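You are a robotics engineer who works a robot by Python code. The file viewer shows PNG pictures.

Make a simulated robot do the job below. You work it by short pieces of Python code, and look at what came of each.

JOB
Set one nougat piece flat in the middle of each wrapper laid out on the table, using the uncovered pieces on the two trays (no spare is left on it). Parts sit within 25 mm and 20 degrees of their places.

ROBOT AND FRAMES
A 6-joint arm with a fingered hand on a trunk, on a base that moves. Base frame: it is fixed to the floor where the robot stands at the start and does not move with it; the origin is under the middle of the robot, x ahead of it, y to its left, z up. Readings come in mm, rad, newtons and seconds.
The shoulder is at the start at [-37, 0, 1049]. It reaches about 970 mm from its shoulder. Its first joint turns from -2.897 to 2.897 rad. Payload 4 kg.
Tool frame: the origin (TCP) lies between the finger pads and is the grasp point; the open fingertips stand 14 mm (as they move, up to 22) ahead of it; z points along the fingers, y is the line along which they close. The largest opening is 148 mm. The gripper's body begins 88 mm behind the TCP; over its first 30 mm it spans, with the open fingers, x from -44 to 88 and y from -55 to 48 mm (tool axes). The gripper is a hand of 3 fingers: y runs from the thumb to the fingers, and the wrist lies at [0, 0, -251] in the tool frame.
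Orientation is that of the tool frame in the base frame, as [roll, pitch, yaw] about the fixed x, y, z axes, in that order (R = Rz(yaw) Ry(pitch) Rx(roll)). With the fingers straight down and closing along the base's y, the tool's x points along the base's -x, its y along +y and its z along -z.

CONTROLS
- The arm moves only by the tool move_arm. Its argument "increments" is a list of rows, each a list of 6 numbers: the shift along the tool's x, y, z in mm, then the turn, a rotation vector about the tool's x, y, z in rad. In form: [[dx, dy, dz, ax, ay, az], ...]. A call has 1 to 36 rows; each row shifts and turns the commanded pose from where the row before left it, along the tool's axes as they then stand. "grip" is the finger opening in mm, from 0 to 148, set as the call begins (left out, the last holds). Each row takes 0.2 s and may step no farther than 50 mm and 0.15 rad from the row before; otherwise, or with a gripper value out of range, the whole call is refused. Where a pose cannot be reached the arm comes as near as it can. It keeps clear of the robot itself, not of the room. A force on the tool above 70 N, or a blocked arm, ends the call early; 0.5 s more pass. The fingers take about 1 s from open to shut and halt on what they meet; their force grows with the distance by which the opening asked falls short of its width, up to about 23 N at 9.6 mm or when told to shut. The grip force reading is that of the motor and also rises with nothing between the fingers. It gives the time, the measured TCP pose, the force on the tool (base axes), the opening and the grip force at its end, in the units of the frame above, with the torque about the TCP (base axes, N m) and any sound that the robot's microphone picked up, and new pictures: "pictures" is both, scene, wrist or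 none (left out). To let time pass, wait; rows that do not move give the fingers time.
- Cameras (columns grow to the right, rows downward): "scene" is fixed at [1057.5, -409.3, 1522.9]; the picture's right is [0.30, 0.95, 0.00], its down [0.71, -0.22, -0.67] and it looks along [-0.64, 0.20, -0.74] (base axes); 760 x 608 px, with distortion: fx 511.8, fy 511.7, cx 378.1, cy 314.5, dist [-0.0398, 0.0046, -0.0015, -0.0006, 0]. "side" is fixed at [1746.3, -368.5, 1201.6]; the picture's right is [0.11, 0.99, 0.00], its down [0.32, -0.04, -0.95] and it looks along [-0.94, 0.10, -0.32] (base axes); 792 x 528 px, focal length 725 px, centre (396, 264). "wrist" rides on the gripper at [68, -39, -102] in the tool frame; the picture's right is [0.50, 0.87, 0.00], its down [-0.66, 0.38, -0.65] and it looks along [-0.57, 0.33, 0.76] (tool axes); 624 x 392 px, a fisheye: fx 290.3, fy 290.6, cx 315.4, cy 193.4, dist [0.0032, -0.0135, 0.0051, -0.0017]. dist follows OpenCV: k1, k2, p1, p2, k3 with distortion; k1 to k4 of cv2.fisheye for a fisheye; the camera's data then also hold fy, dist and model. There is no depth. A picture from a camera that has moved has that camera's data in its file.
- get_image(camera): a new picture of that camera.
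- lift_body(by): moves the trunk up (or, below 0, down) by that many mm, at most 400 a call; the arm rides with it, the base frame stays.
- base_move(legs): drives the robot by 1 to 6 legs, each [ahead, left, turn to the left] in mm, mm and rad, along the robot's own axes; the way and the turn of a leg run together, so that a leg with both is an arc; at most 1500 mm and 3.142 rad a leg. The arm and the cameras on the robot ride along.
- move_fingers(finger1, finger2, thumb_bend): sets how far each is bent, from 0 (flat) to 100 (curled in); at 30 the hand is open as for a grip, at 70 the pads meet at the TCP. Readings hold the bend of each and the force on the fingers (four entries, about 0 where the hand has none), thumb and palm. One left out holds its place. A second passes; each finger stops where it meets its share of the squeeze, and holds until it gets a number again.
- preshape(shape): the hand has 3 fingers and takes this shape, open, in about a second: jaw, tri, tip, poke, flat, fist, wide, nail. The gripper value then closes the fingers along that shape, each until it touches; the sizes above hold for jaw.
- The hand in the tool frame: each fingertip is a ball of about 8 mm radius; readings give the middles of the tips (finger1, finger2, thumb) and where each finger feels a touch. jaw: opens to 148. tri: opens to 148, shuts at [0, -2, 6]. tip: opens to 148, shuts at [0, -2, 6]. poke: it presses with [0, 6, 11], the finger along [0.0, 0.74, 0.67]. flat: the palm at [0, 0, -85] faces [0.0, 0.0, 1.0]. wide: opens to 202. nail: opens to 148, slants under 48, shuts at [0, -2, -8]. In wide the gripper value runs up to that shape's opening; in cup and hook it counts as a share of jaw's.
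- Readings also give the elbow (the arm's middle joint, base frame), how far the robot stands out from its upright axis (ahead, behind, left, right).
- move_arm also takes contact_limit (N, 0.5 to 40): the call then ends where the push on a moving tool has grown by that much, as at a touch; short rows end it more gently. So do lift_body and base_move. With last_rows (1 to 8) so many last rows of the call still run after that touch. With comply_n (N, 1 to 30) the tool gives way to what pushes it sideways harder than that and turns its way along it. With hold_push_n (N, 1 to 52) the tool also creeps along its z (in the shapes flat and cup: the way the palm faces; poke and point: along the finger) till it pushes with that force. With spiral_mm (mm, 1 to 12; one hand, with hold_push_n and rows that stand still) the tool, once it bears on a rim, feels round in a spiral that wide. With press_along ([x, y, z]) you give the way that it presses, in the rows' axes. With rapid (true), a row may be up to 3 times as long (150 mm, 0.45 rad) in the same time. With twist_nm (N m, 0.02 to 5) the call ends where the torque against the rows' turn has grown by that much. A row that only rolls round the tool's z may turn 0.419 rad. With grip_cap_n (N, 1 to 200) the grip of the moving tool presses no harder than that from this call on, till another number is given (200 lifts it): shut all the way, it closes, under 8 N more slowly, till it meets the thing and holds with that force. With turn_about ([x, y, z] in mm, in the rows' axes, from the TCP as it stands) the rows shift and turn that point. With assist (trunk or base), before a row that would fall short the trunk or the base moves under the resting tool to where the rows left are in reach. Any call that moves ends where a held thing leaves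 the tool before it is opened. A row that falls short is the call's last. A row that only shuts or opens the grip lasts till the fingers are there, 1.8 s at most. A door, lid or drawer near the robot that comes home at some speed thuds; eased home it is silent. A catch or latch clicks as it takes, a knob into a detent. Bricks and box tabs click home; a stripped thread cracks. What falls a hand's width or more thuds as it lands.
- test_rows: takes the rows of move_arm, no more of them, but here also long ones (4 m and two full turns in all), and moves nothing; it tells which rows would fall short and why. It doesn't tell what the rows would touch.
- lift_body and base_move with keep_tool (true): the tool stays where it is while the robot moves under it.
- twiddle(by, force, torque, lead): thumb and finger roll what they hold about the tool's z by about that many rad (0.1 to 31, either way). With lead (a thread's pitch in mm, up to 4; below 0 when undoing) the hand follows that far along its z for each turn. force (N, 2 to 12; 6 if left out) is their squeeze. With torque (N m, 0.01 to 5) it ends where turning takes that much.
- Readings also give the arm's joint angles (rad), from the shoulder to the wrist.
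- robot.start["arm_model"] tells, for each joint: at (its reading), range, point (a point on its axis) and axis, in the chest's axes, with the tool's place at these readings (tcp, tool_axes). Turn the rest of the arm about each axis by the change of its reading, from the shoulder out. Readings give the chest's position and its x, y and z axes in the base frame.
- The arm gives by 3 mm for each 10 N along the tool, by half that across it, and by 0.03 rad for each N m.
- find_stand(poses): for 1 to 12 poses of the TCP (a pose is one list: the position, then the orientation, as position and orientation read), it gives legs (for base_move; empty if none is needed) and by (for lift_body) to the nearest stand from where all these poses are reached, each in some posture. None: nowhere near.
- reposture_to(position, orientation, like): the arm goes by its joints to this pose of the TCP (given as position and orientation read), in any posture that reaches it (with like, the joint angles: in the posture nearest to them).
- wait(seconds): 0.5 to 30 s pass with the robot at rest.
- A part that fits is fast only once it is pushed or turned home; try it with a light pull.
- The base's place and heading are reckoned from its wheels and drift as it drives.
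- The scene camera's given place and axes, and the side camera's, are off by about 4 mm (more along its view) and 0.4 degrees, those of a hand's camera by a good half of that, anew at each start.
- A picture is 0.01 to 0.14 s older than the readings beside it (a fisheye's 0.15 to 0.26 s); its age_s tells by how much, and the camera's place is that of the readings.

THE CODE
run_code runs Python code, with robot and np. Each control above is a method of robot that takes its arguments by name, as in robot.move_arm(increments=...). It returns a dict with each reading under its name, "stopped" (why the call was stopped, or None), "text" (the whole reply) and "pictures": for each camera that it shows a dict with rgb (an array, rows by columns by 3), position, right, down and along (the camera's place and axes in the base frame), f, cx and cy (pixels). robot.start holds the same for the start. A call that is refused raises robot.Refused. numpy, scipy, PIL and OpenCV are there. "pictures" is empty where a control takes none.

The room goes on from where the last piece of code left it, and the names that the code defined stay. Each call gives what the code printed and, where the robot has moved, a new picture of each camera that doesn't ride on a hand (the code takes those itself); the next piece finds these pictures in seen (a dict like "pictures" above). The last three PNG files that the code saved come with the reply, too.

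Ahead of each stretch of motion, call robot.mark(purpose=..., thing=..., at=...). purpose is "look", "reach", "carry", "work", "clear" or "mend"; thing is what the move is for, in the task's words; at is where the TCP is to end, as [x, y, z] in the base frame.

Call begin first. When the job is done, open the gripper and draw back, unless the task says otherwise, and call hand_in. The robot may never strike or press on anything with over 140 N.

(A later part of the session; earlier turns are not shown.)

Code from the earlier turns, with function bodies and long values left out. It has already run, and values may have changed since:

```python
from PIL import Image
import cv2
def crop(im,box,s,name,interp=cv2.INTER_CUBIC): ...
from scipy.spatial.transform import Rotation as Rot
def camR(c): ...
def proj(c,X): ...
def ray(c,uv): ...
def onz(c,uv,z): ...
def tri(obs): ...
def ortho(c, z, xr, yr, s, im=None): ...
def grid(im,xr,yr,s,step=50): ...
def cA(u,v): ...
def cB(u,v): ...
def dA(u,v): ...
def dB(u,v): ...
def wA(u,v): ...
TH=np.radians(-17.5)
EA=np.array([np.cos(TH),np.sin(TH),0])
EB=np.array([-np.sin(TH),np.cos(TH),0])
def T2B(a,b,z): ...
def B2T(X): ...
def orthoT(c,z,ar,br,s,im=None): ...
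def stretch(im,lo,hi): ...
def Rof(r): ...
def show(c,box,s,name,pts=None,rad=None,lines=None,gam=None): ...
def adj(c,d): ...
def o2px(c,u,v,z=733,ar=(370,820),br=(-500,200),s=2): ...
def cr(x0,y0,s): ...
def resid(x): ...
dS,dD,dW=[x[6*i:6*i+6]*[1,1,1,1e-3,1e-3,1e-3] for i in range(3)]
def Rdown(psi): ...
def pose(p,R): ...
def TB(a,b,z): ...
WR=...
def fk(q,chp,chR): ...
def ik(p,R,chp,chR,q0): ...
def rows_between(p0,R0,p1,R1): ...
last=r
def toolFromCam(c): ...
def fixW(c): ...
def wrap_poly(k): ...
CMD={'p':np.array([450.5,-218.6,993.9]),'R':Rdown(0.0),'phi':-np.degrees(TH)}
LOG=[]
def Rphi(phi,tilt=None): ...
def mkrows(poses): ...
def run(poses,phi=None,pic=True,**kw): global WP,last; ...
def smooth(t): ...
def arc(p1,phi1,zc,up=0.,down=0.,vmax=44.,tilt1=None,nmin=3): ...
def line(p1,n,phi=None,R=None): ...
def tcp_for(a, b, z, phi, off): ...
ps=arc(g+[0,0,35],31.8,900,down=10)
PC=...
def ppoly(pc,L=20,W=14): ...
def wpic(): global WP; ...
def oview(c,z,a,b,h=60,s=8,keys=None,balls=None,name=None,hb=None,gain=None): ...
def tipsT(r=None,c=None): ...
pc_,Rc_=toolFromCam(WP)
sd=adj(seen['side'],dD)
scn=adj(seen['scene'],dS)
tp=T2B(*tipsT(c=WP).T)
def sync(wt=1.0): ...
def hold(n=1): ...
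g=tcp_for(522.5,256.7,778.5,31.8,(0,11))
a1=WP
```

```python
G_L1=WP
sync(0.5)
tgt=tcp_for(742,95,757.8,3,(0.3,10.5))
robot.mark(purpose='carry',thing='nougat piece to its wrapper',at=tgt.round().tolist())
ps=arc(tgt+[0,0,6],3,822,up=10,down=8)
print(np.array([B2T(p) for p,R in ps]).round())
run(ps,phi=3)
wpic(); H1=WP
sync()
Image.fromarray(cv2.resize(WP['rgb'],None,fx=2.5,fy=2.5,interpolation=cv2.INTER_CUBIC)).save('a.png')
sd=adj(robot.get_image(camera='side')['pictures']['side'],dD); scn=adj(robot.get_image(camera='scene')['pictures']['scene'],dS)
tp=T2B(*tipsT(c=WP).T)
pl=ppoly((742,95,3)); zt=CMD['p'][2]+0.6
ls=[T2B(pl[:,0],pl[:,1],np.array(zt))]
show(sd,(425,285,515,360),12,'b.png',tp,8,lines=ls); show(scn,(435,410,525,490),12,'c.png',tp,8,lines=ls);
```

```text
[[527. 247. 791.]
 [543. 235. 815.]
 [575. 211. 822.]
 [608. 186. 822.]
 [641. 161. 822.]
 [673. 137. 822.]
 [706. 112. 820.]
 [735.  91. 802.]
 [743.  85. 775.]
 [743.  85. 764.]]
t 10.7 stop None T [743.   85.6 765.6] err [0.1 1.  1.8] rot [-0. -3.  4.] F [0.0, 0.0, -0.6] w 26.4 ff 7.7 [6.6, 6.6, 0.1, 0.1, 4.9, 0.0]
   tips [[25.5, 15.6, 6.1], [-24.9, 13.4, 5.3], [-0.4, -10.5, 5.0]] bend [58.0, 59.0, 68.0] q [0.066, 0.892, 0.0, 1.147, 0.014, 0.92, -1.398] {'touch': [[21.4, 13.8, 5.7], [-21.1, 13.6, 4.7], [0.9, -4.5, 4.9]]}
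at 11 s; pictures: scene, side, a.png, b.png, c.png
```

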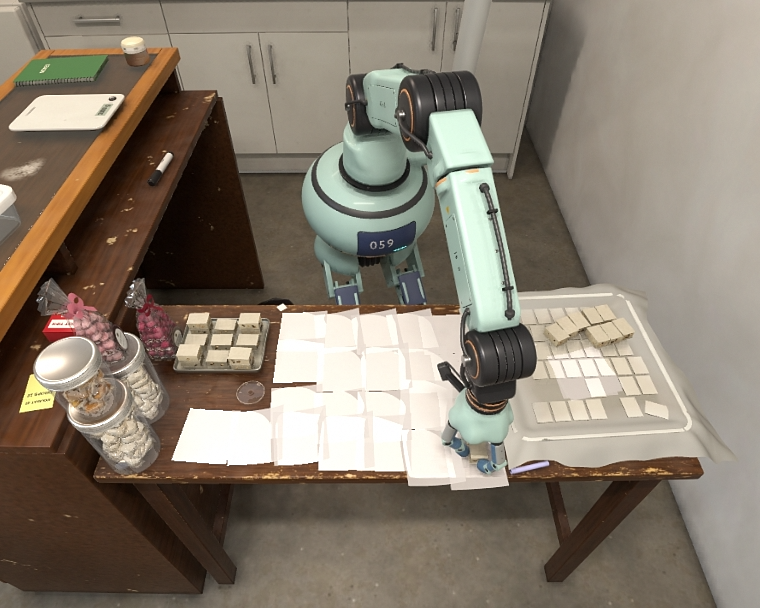

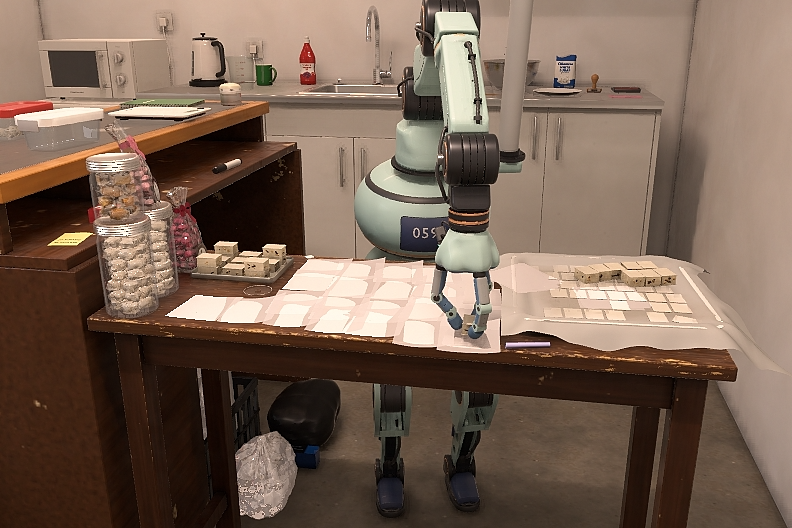

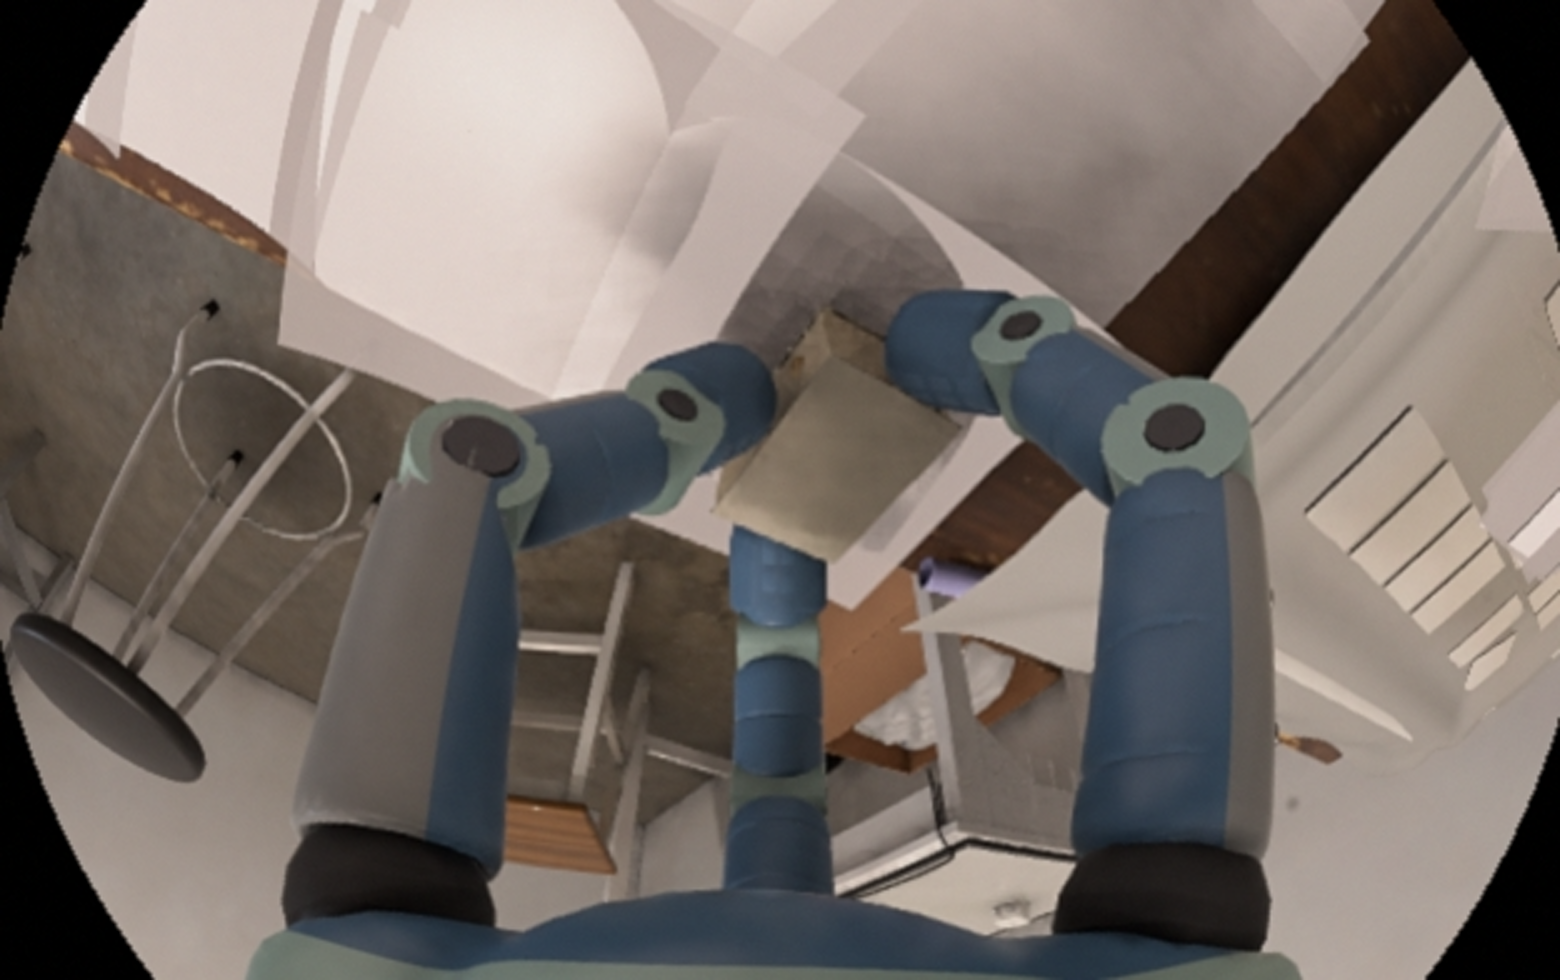

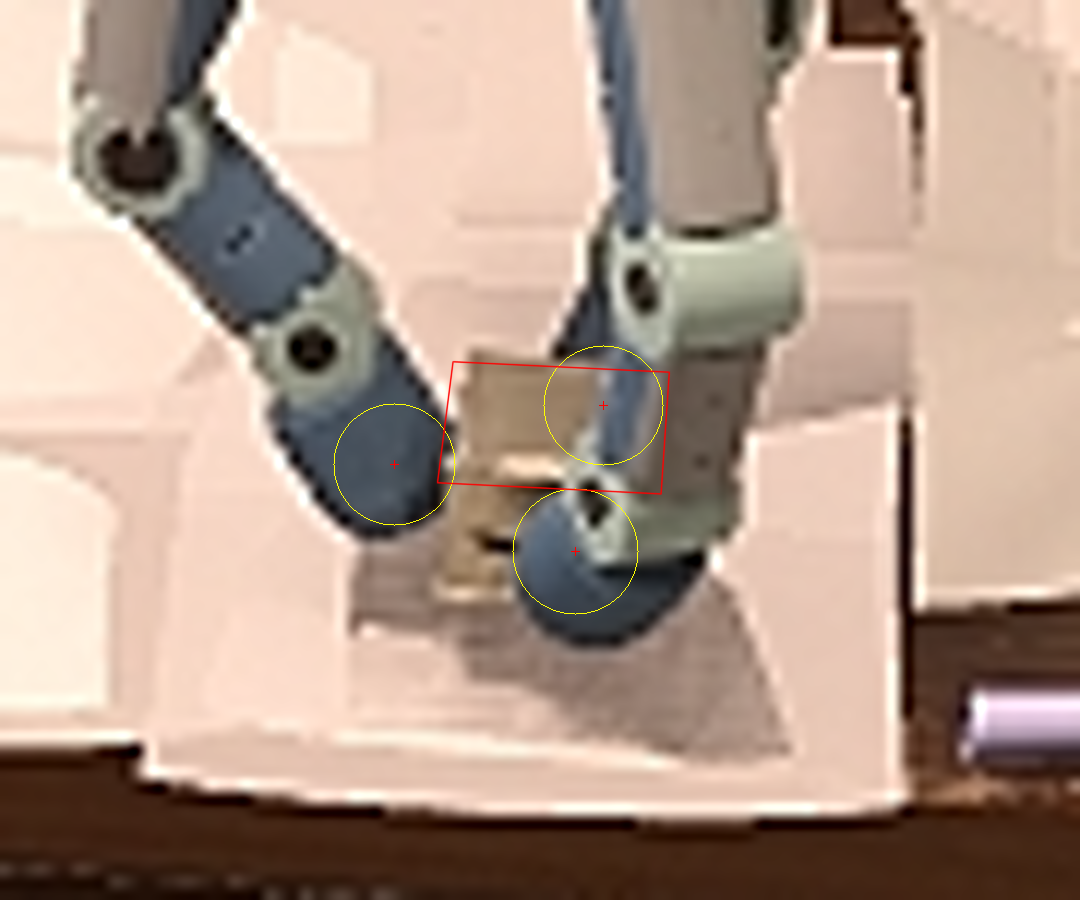

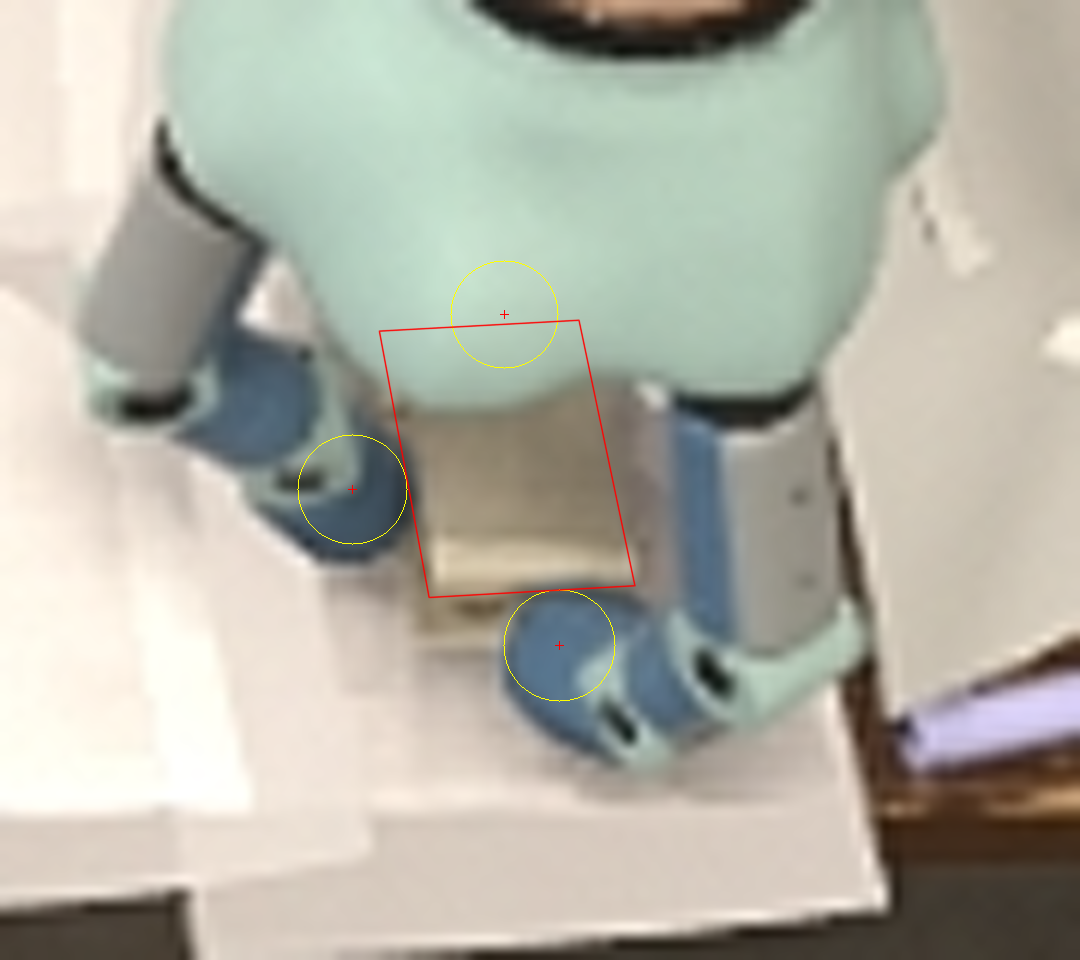

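```python
p_=CMD['p'].copy()
ps=[(p_-[0,0,d],CMD['R']) for d in (3,5.5,7.5,9,10.5,12)]
run(ps,contact_limit=2)
print(last['text'].split('\n')[0:6])
wpic(); print(B2T(toolFromCam(WP)[0]))
Image.fromarray(cv2.resize(WP['rgb'][60:300,130:500],None,fx=3,fy=3,interpolation=cv2.INTER_CUBIC)).save('a.png')
```

```text
t 12.6 stop stopped in row 6: the force on the tool changed by as much as was asked; the commanded pose now lies on the row's line, as far along as the tool got T [743.1  83.7 756. ] err [ 0.3 -1.6  2.9] rot [ 0. -1. -1.] F [1.0, -0.3, 1.3] w 25.6 ff 8.0 [6.6, 6.2, 0.0, 0.0, 6.1, 0.0]
   tips [[25.4, 14.3, 5.7], [-24.9, 13.4, 5.3], [-0.4, -10.5, 5.0]] bend [59.0, 59.0, 68.0] q [0.066, 0.908, 0.0, 1.145, 0.014, 0.904, -1.398] {'touch': [[21.4, 14.0, 6.0], [-19.8, 14.2, 4.9], [0.1, -4.6, 5.4]]}
['clock: 12.6', 'position: [733.9, -143.6, 756.0]', 'orientation: [3.141, 0.005, 2.893]', 'force: [1.0, -0.3, 1.3]', 'torque: [0.04, 0.01, 0.0]', 'grip_width: 25.6']
[742.26706894  84.91913771 755.83342028]
at 13 s; pictures: scene, side, a.png
```

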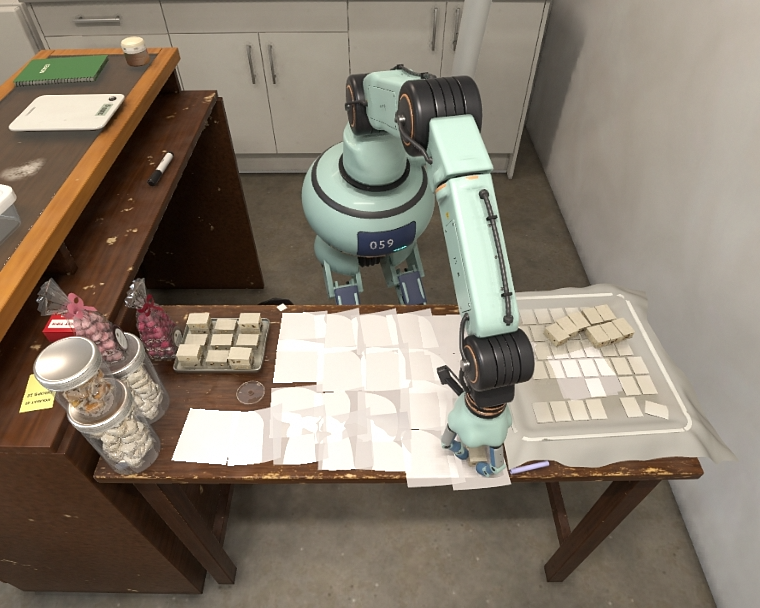

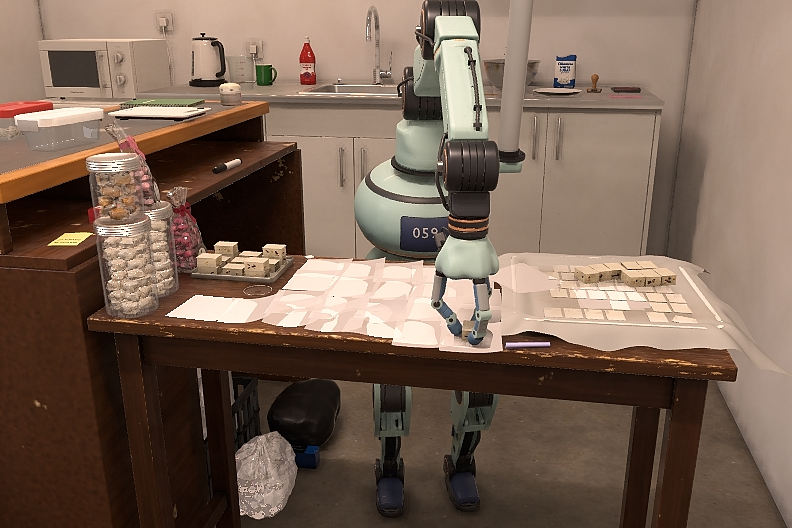

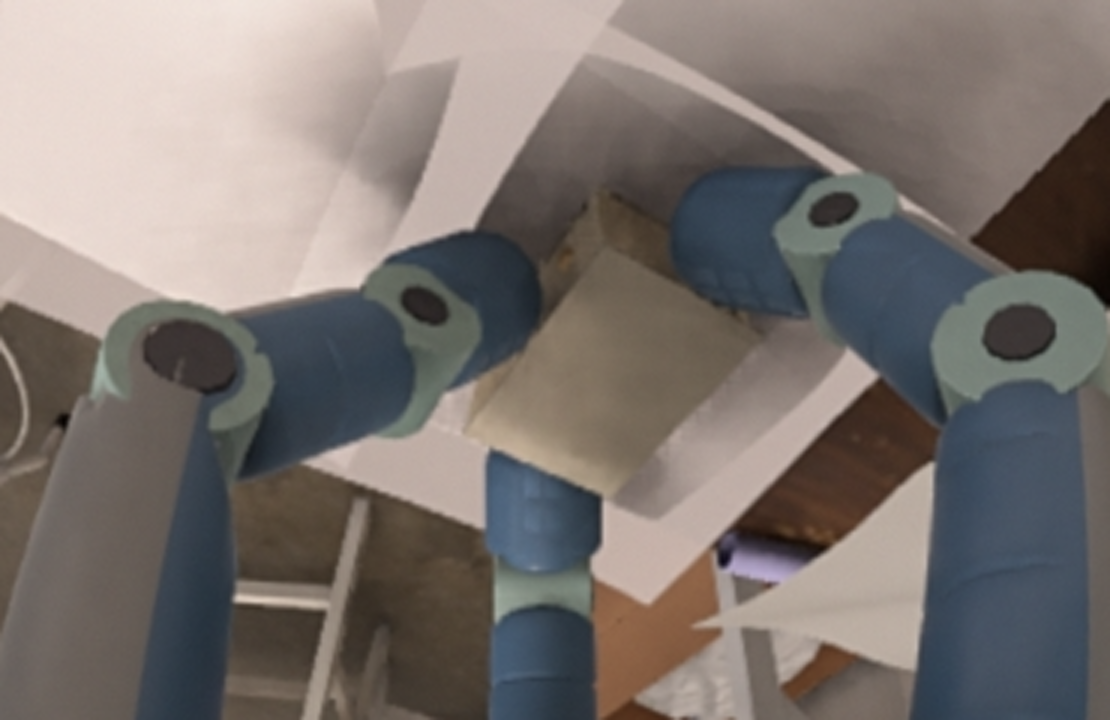

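```python
def wview(c,name,lo=185,hi=255,z=740,poly=True,s=2.5):
    ar=(410,830); br=(-430,160)
    im=grid(stretch(orthoT(c,z,ar,br,s),lo,hi),ar,br,s,50)
    if poly:
      for k in WR:
        q=wrap_poly(k); cv2.polylines(im,[np.c_[(q[:,1]-br[0])*s,(q[:,0]-ar[0])*s].round().astype(np.int32)],False,(0,160,0),1)
        cv2.putText(im,k,(int((WR[k][1]-br[0])*s)-10,int((WR[k][0]-ar[0])*s)+5),0,0.6,(0,100,0),2)
    Image.fromarray(im).save(name)
scn=adj(seen['scene'],dS); sd=adj(seen['side'],dD)
wview(scn,'a.png',poly=False); wview(scn,'b.png',lo=100)
crop(seen['side']['rgb'],(150,225,520,365),4,'c.png');
```

```text
at 13 s; pictures: a.png, b.png, c.png
```

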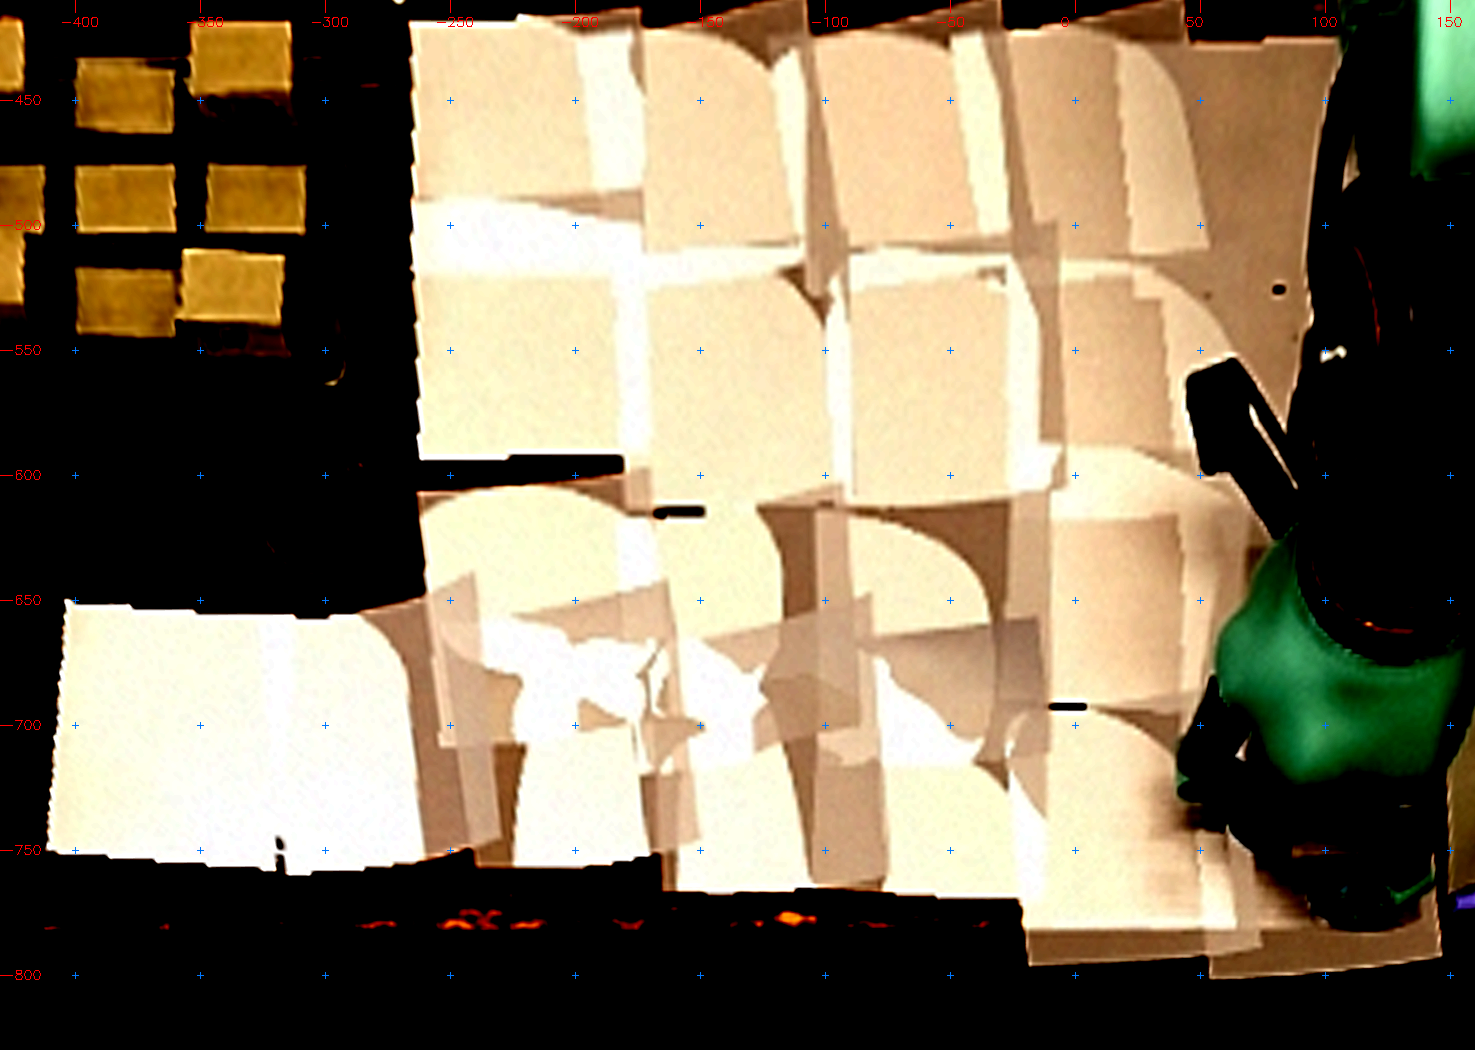

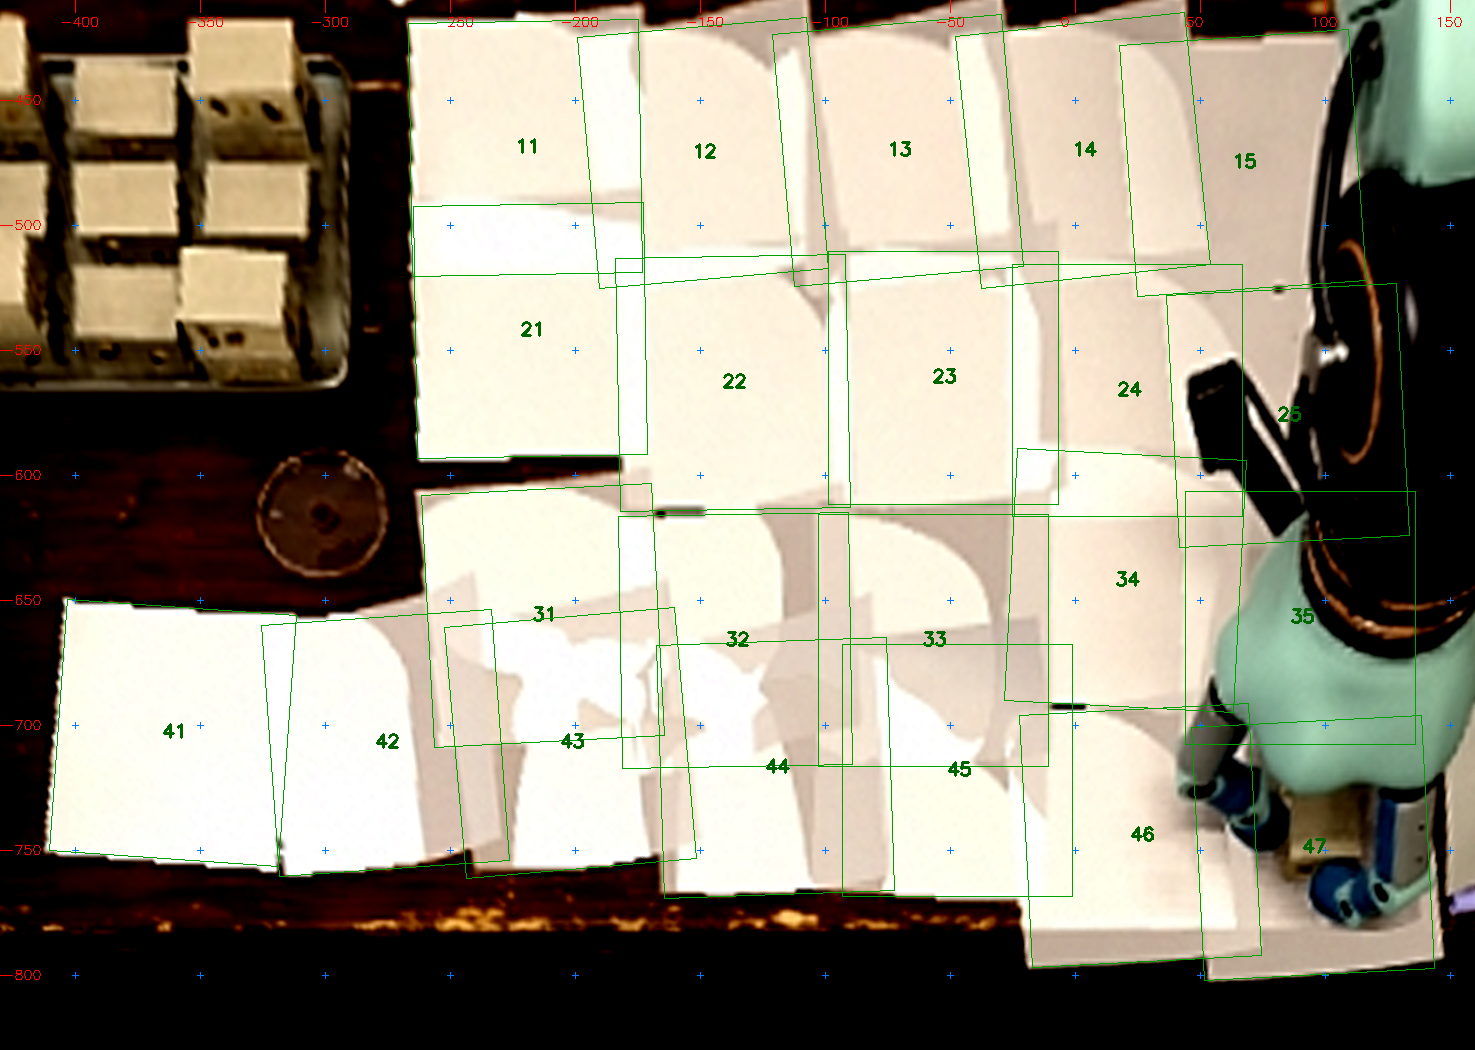

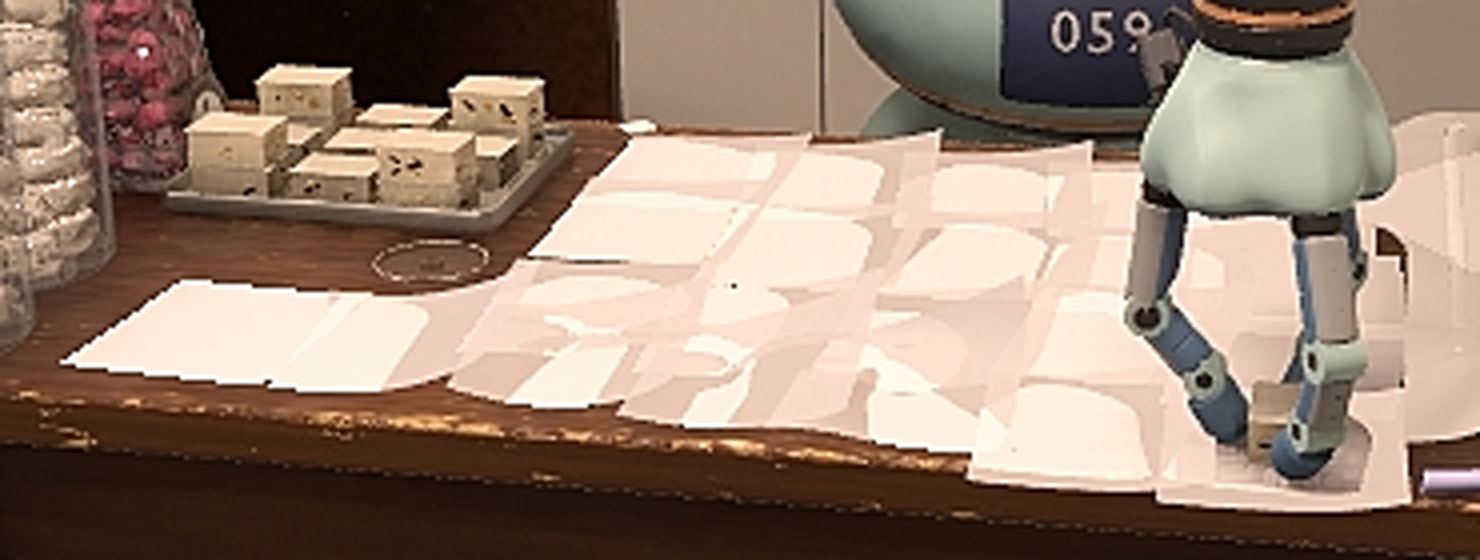

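```python
def release(w):
    robot.mark(purpose='clear',thing='nougat piece on its wrapper',at=CMD['p'].round().tolist())
    run(hold(1),grip=w)
def reach(g,phi,w=None,zc=825,hov=26,thing='nougat piece on the large tray',tilt=None,up=14):
    robot.mark(purpose='reach',thing=thing,at=g.round().tolist())
    ps=arc(g+[0,0,hov],phi,zc,up=up,down=5,tilt1=tilt)
    t=robot.test_rows(increments=mkrows(ps))['text']
    assert t.startswith('every row'),t
    kw={} if w is None else {'grip':w}
    run(ps,phi=phi,**kw); CMD['tilt']=CMD['tilt_next']
    wpic(); sync()
sync()
release(58)
del PC['L1']
g=tcp_for(*PC['L2'][:2],778,27,(0,11))
reach(g,27)
oview(fixW(WP),778.4,495,300,55,9,balls=tipsT(c=WP),name='a.png',hb=75)
scn=adj(robot.get_image(camera='scene')['pictures']['scene'],dS); wview(scn,'b.png',lo=120)
```

```text
t 13.6 stop None T [742.7  85.  756. ] err [0.  0.6 0.1] rot [1. 0. 1.] F [-0.3, 0.2, -0.2] w 57.4 ff 0.1 [0.0, 0.0, 0.0, 0.0, 0.0, 0.0]
   tips [[32.0, 18.8, 5.8], [-33.2, 19.3, 6.2], [0.1, -37.8, 6.3]] bend [54.0, 54.0, 55.0] q [0.065, 0.904, 0.0, 1.152, 0.014, 0.901, -1.396] {}
t 16.0 stop None T [509.7 272.4 804.8] err [-0.1  1.7  0.8] rot [6. 2. 1.] F [0.1, -0.6, -0.6] w 58.1 ff 0.1 [0.0, 0.0, 0.0, 0.1, 0.1, 0.0]
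   tips [[32.0, 18.8, 5.8], [-32.4, 18.9, 5.8], [0.1, -37.8, 6.3]] bend [54.0, 54.0, 55.0] q [-0.412, 0.559, 0.0, 1.751, -0.106, 0.668, -1.25] {}
at 16 s; pictures: scene, side, a.png, b.png
```

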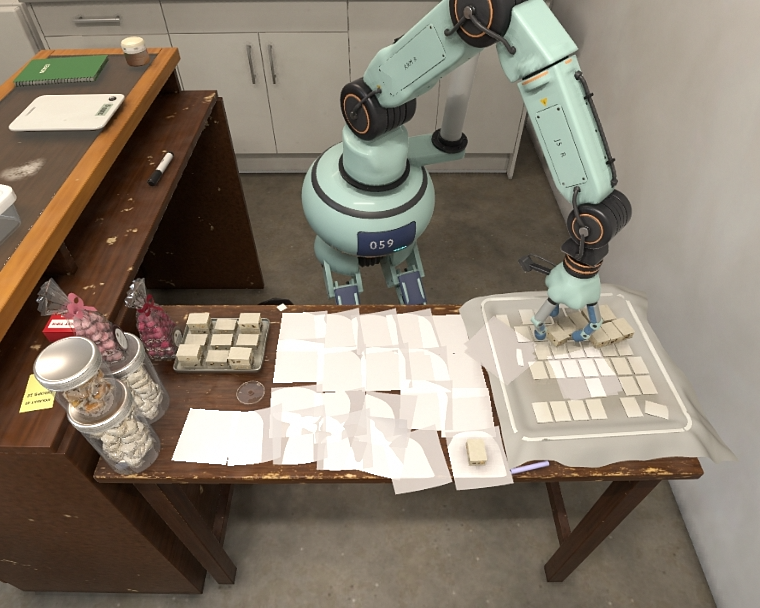

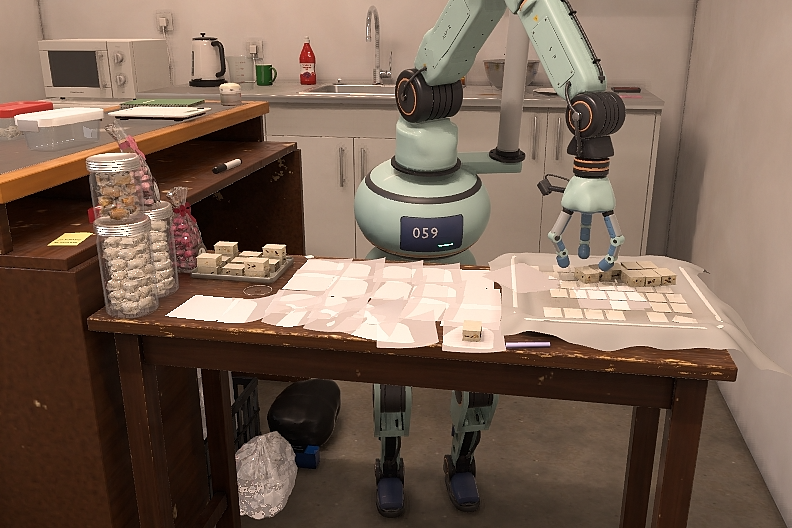

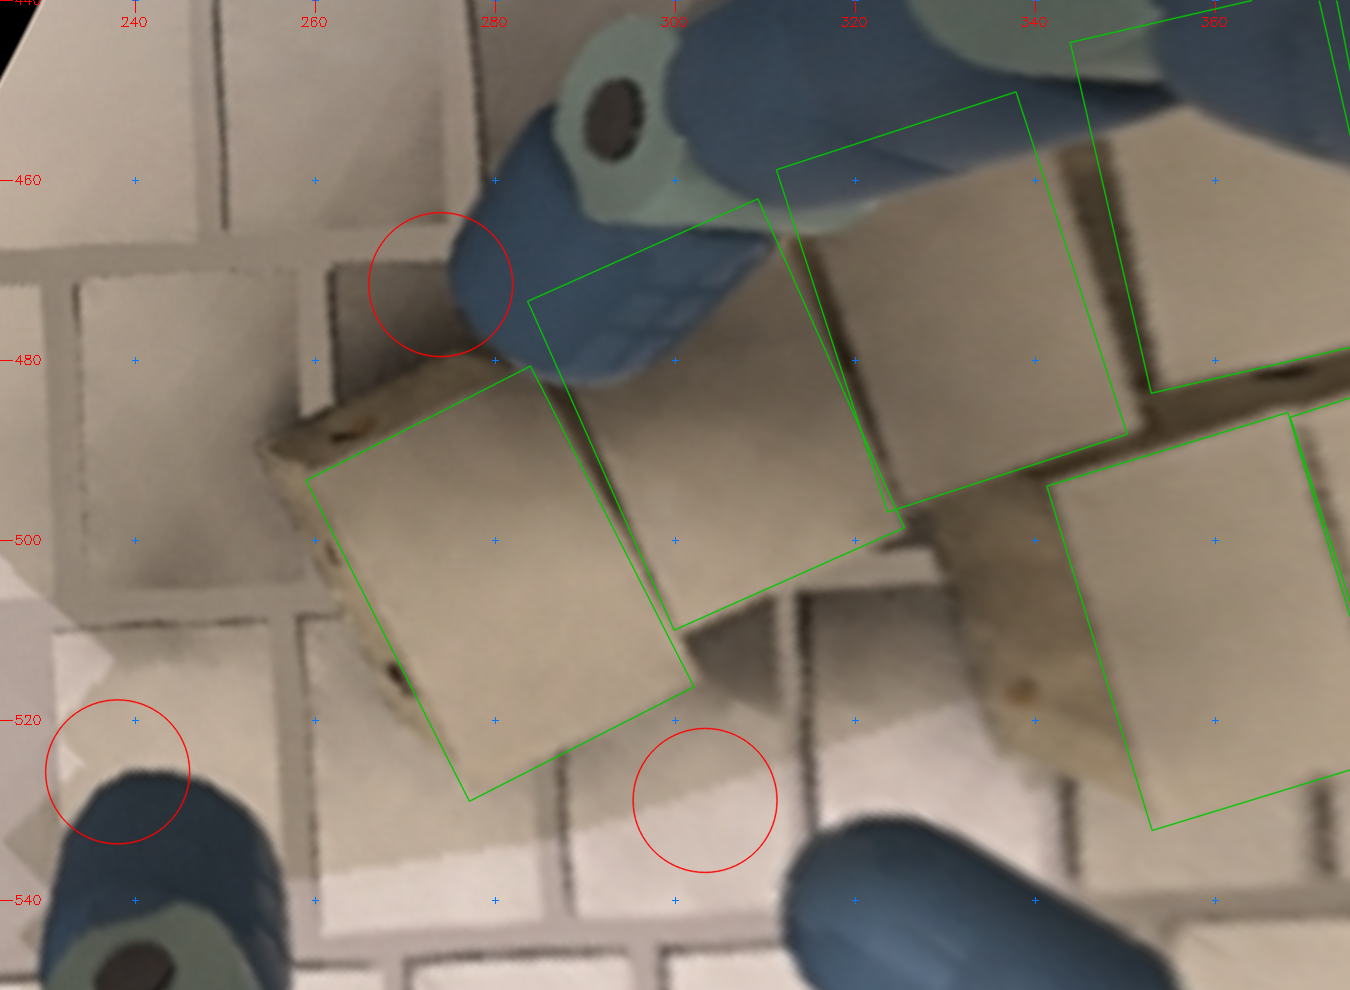

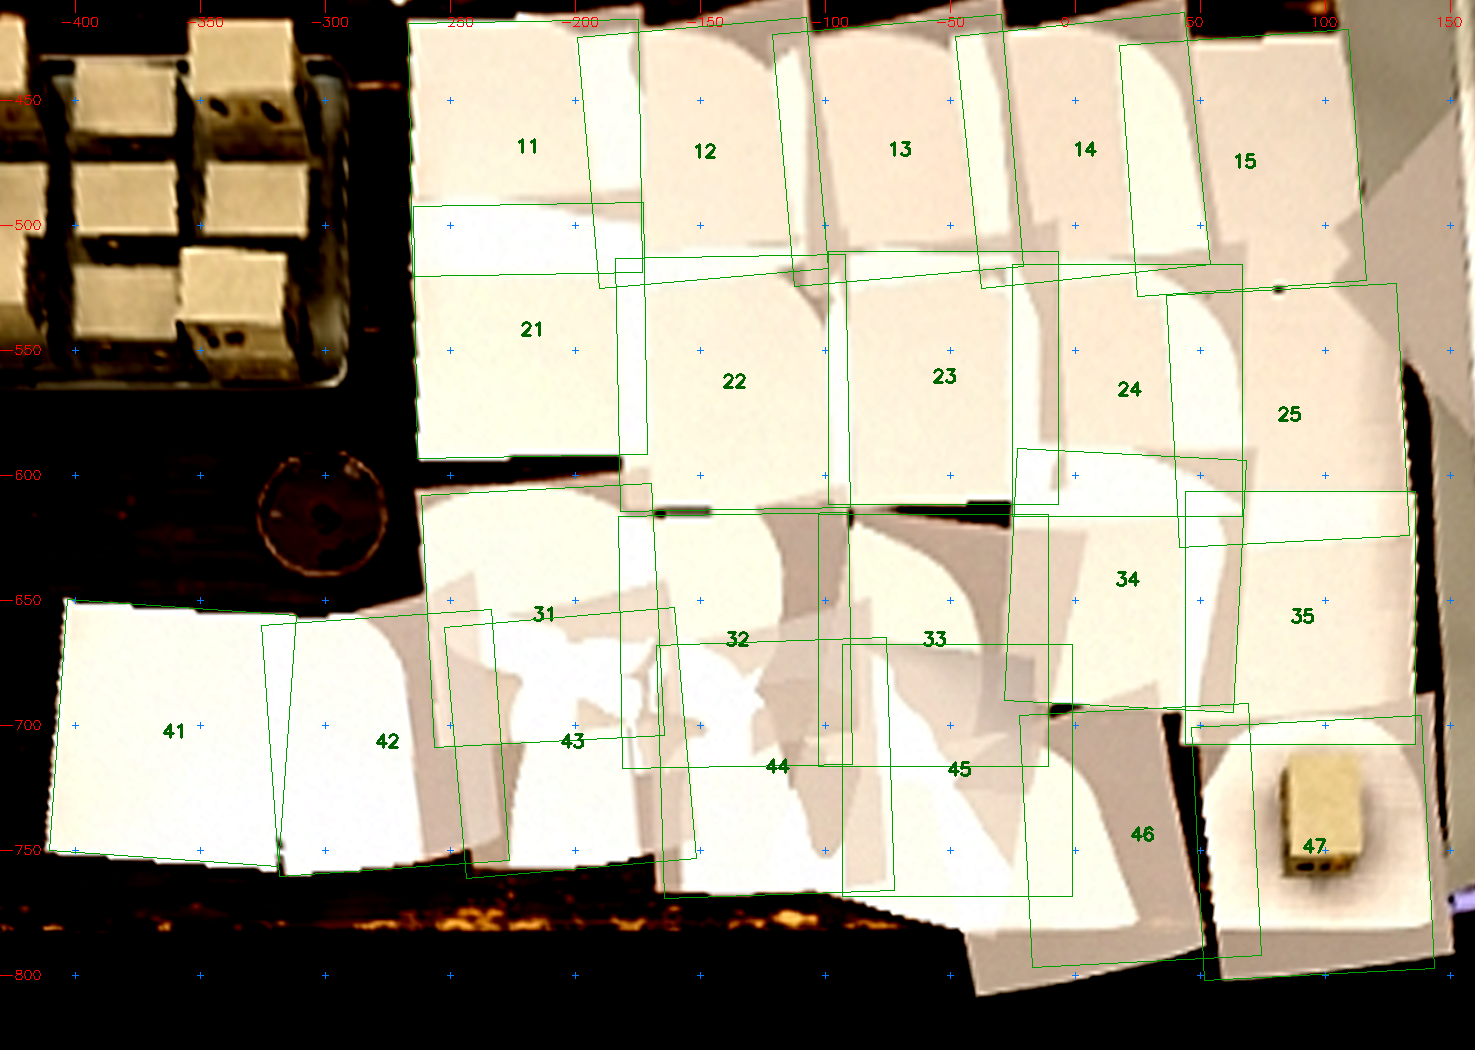

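```python
def avgpic(cam,d,n=8):
    cs=[robot.get_image(camera=cam)['pictures'][cam] for i in range(n)]
    c=dict(cs[0]); c['rgb']=np.mean([k['rgb'].astype(np.float32) for k in cs],0).round().astype(np.uint8)
    return adj(c,d) if d is not None else c
scn=avgpic('scene',dS); sd=avgpic('side',dD)
ar=(590,830); br=(-280,160)
Image.fromarray(grid(stretch(orthoT(scn,740,ar,br,3.5),195,255),ar,br,3.5,50)).save('a.png')
Image.fromarray(grid(stretch(orthoT(sd,740,ar,br,3.5),160,255),ar,br,3.5,50)).save('b.png')
crop(stretch(sd['rgb'],120,255),(280,280,520,360),6,'c.png');
```

```text
at 16 s; pictures: a.png, b.png, c.png
```

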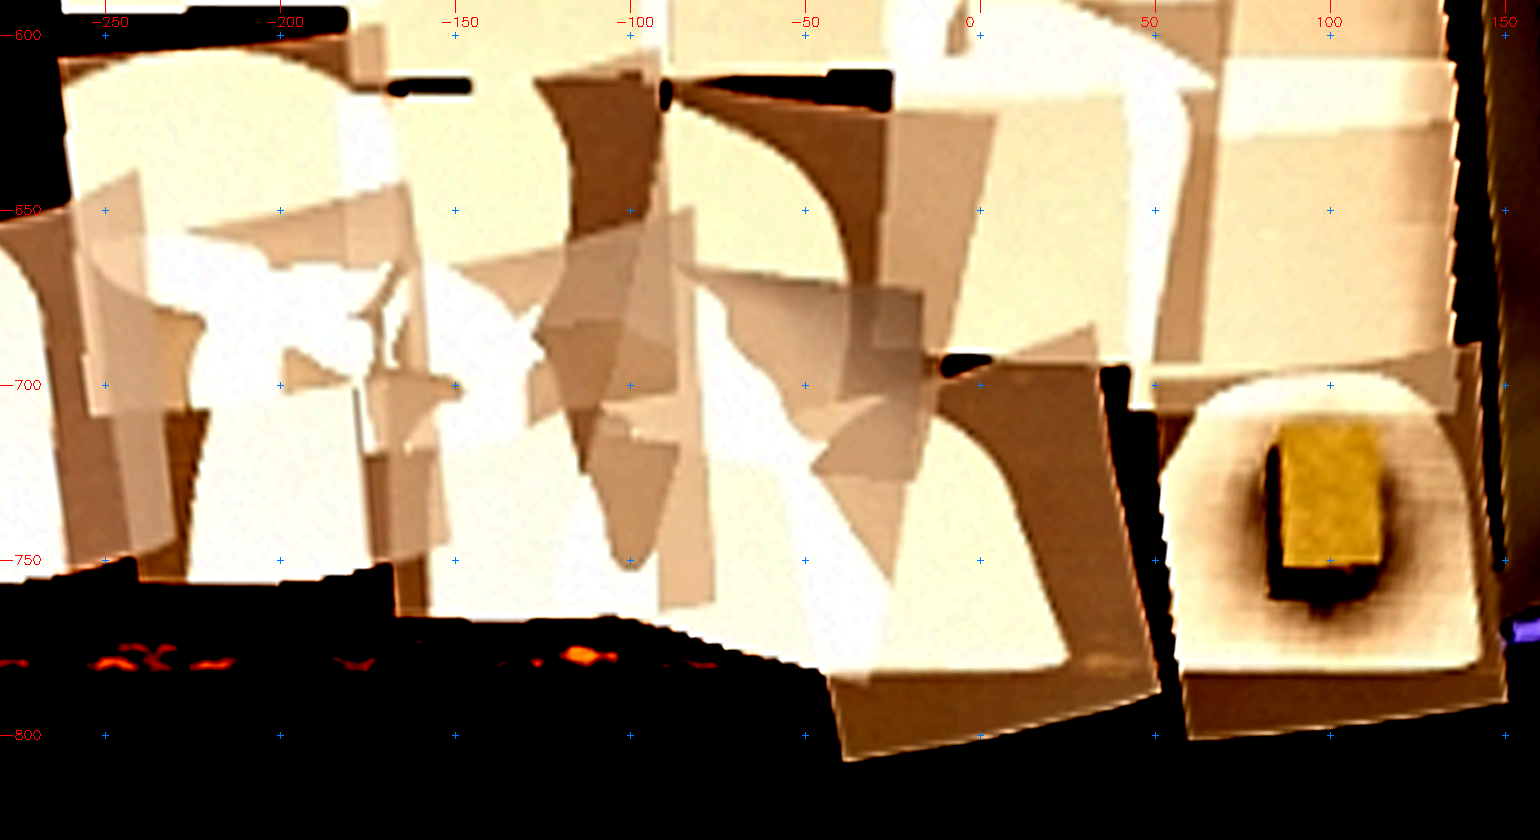

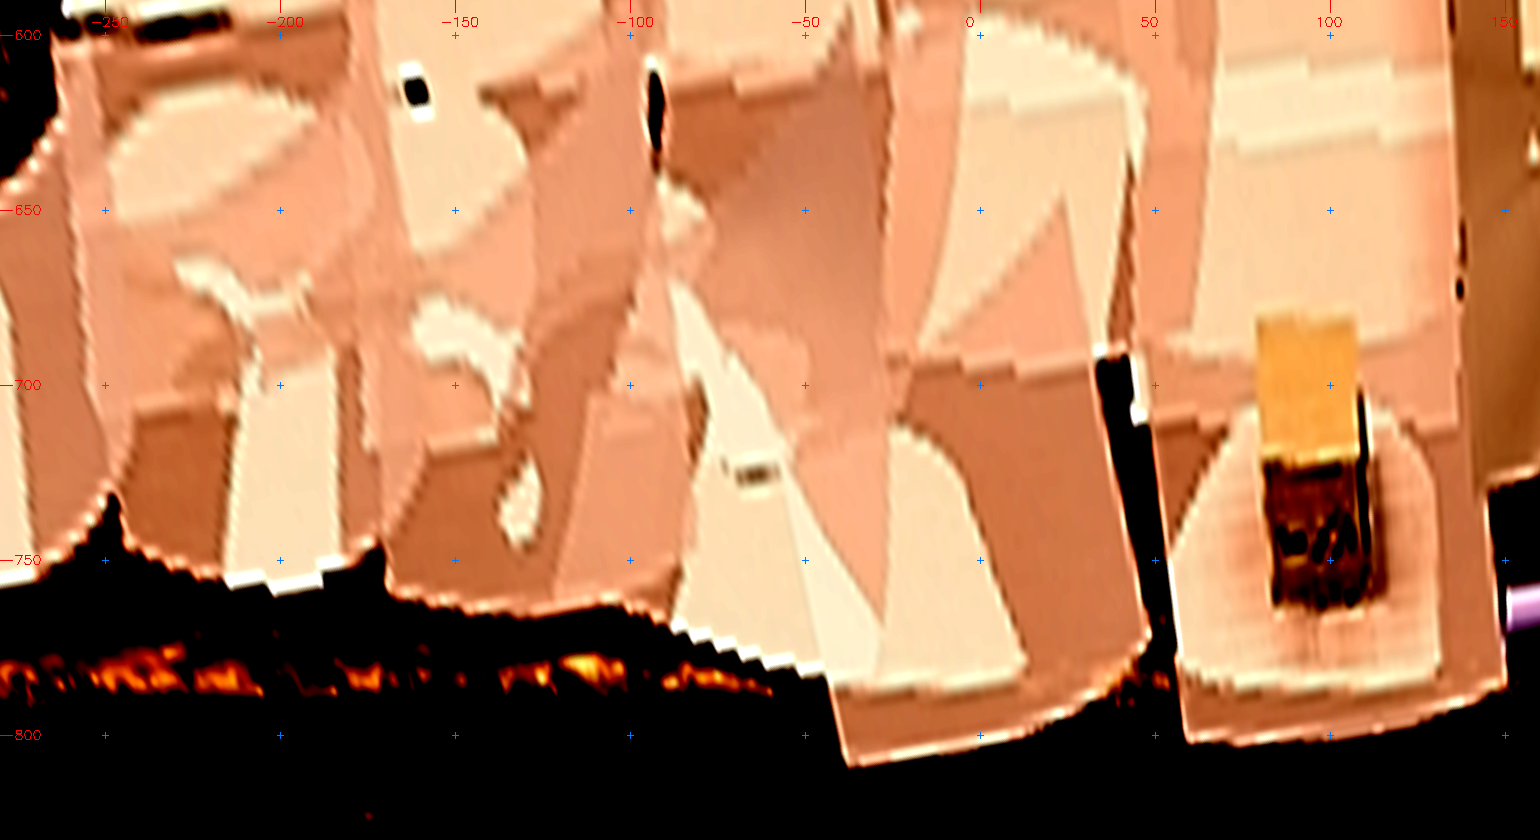

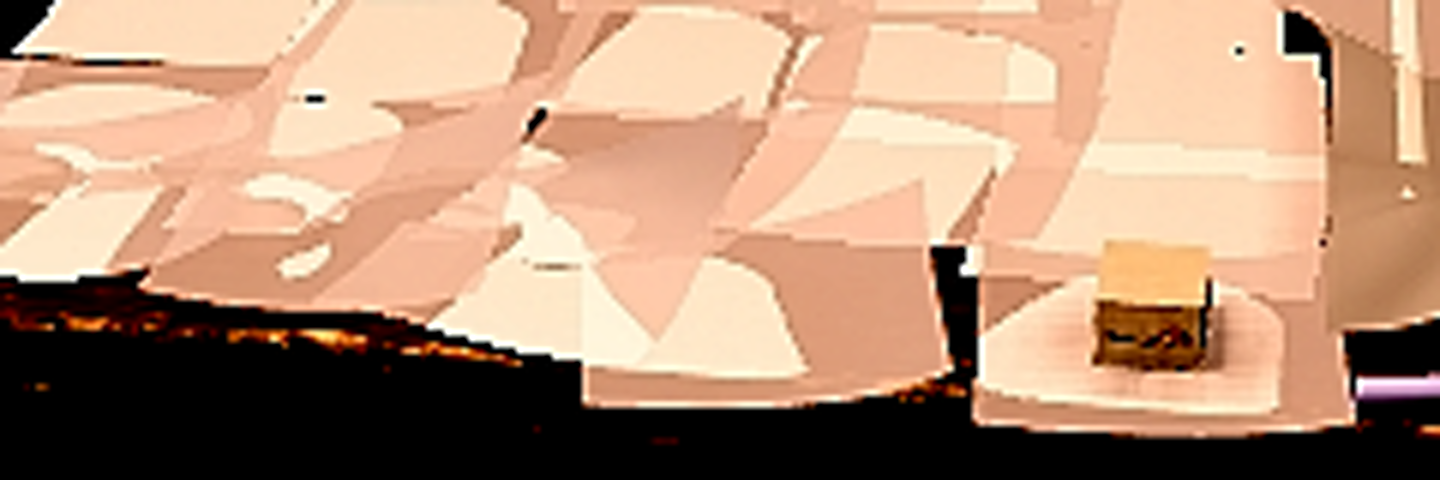

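```python
X,e=tri([(scn,proj(scn,TB(673,-17,740))),(sd,cr(280,280,6)(742,98))]); print('45 corner',B2T(X).round(),e)
def grasp(g,phi,w=None,cap=8,n=3,**kw):
    if w is not None: kw['grip']=w
    run(line(g,n,phi=phi),phi=phi,**kw)
    if last['stopped']: return False
    run(hold(1),grip=0,grip_cap_n=cap)
    wpic(); return True
def wcrop(name,c=None,s=3):
    c=c or WP
    Image.fromarray(cv2.resize(c['rgb'][50:300,130:500],None,fx=s,fy=s,interpolation=cv2.INTER_CUBIC)).save(name)
g=tcp_for(504.6,281,781,27,(0,10.5))
grasp(g,27)
oview(fixW(WP),778.4,500,285,45,9,balls=tipsT(c=WP),name='a.png',hb=60); wcrop('b.png')
```

```text
45 corner [697. -19. 780.] [array([ 0.4, -0.1]), array([-0.3,  0.1])]
t 17.0 stop None T [510.1 272.1 779.7] err [ 0.7  0.4 -1.3] rot [-1.  2.  2.] F [0.3, -0.4, -0.2] w 58.1 ff 0.0 [0.0, 0.0, 0.1, 0.1, 0.0, 0.0]
   tips [[32.0, 18.8, 5.8], [-32.4, 18.9, 5.8], [0.1, -37.8, 6.3]] bend [54.0, 54.0, 55.0] q [-0.41, 0.609, 0.0, 1.744, -0.12, 0.63, -1.237] {}
t 19.3 stop None T [509.9 272.  779.8] err [ 0.5  0.4 -1.2] rot [-1.  2. -0.] F [0.0, -0.1, 0.1] w 26.2 ff 0.1 [0.0, 0.2, 0.0, 0.0, 0.1, 0.0]
   tips [[27.5, 16.4, 6.2], [-28.8, 17.1, 6.5], [0.0, -9.1, 6.6]] bend [57.0, 56.0, 69.0] q [-0.41, 0.609, 0.0, 1.744, -0.12, 0.63, -1.237] {}
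at 19 s; pictures: scene, side, a.png, b.png
```

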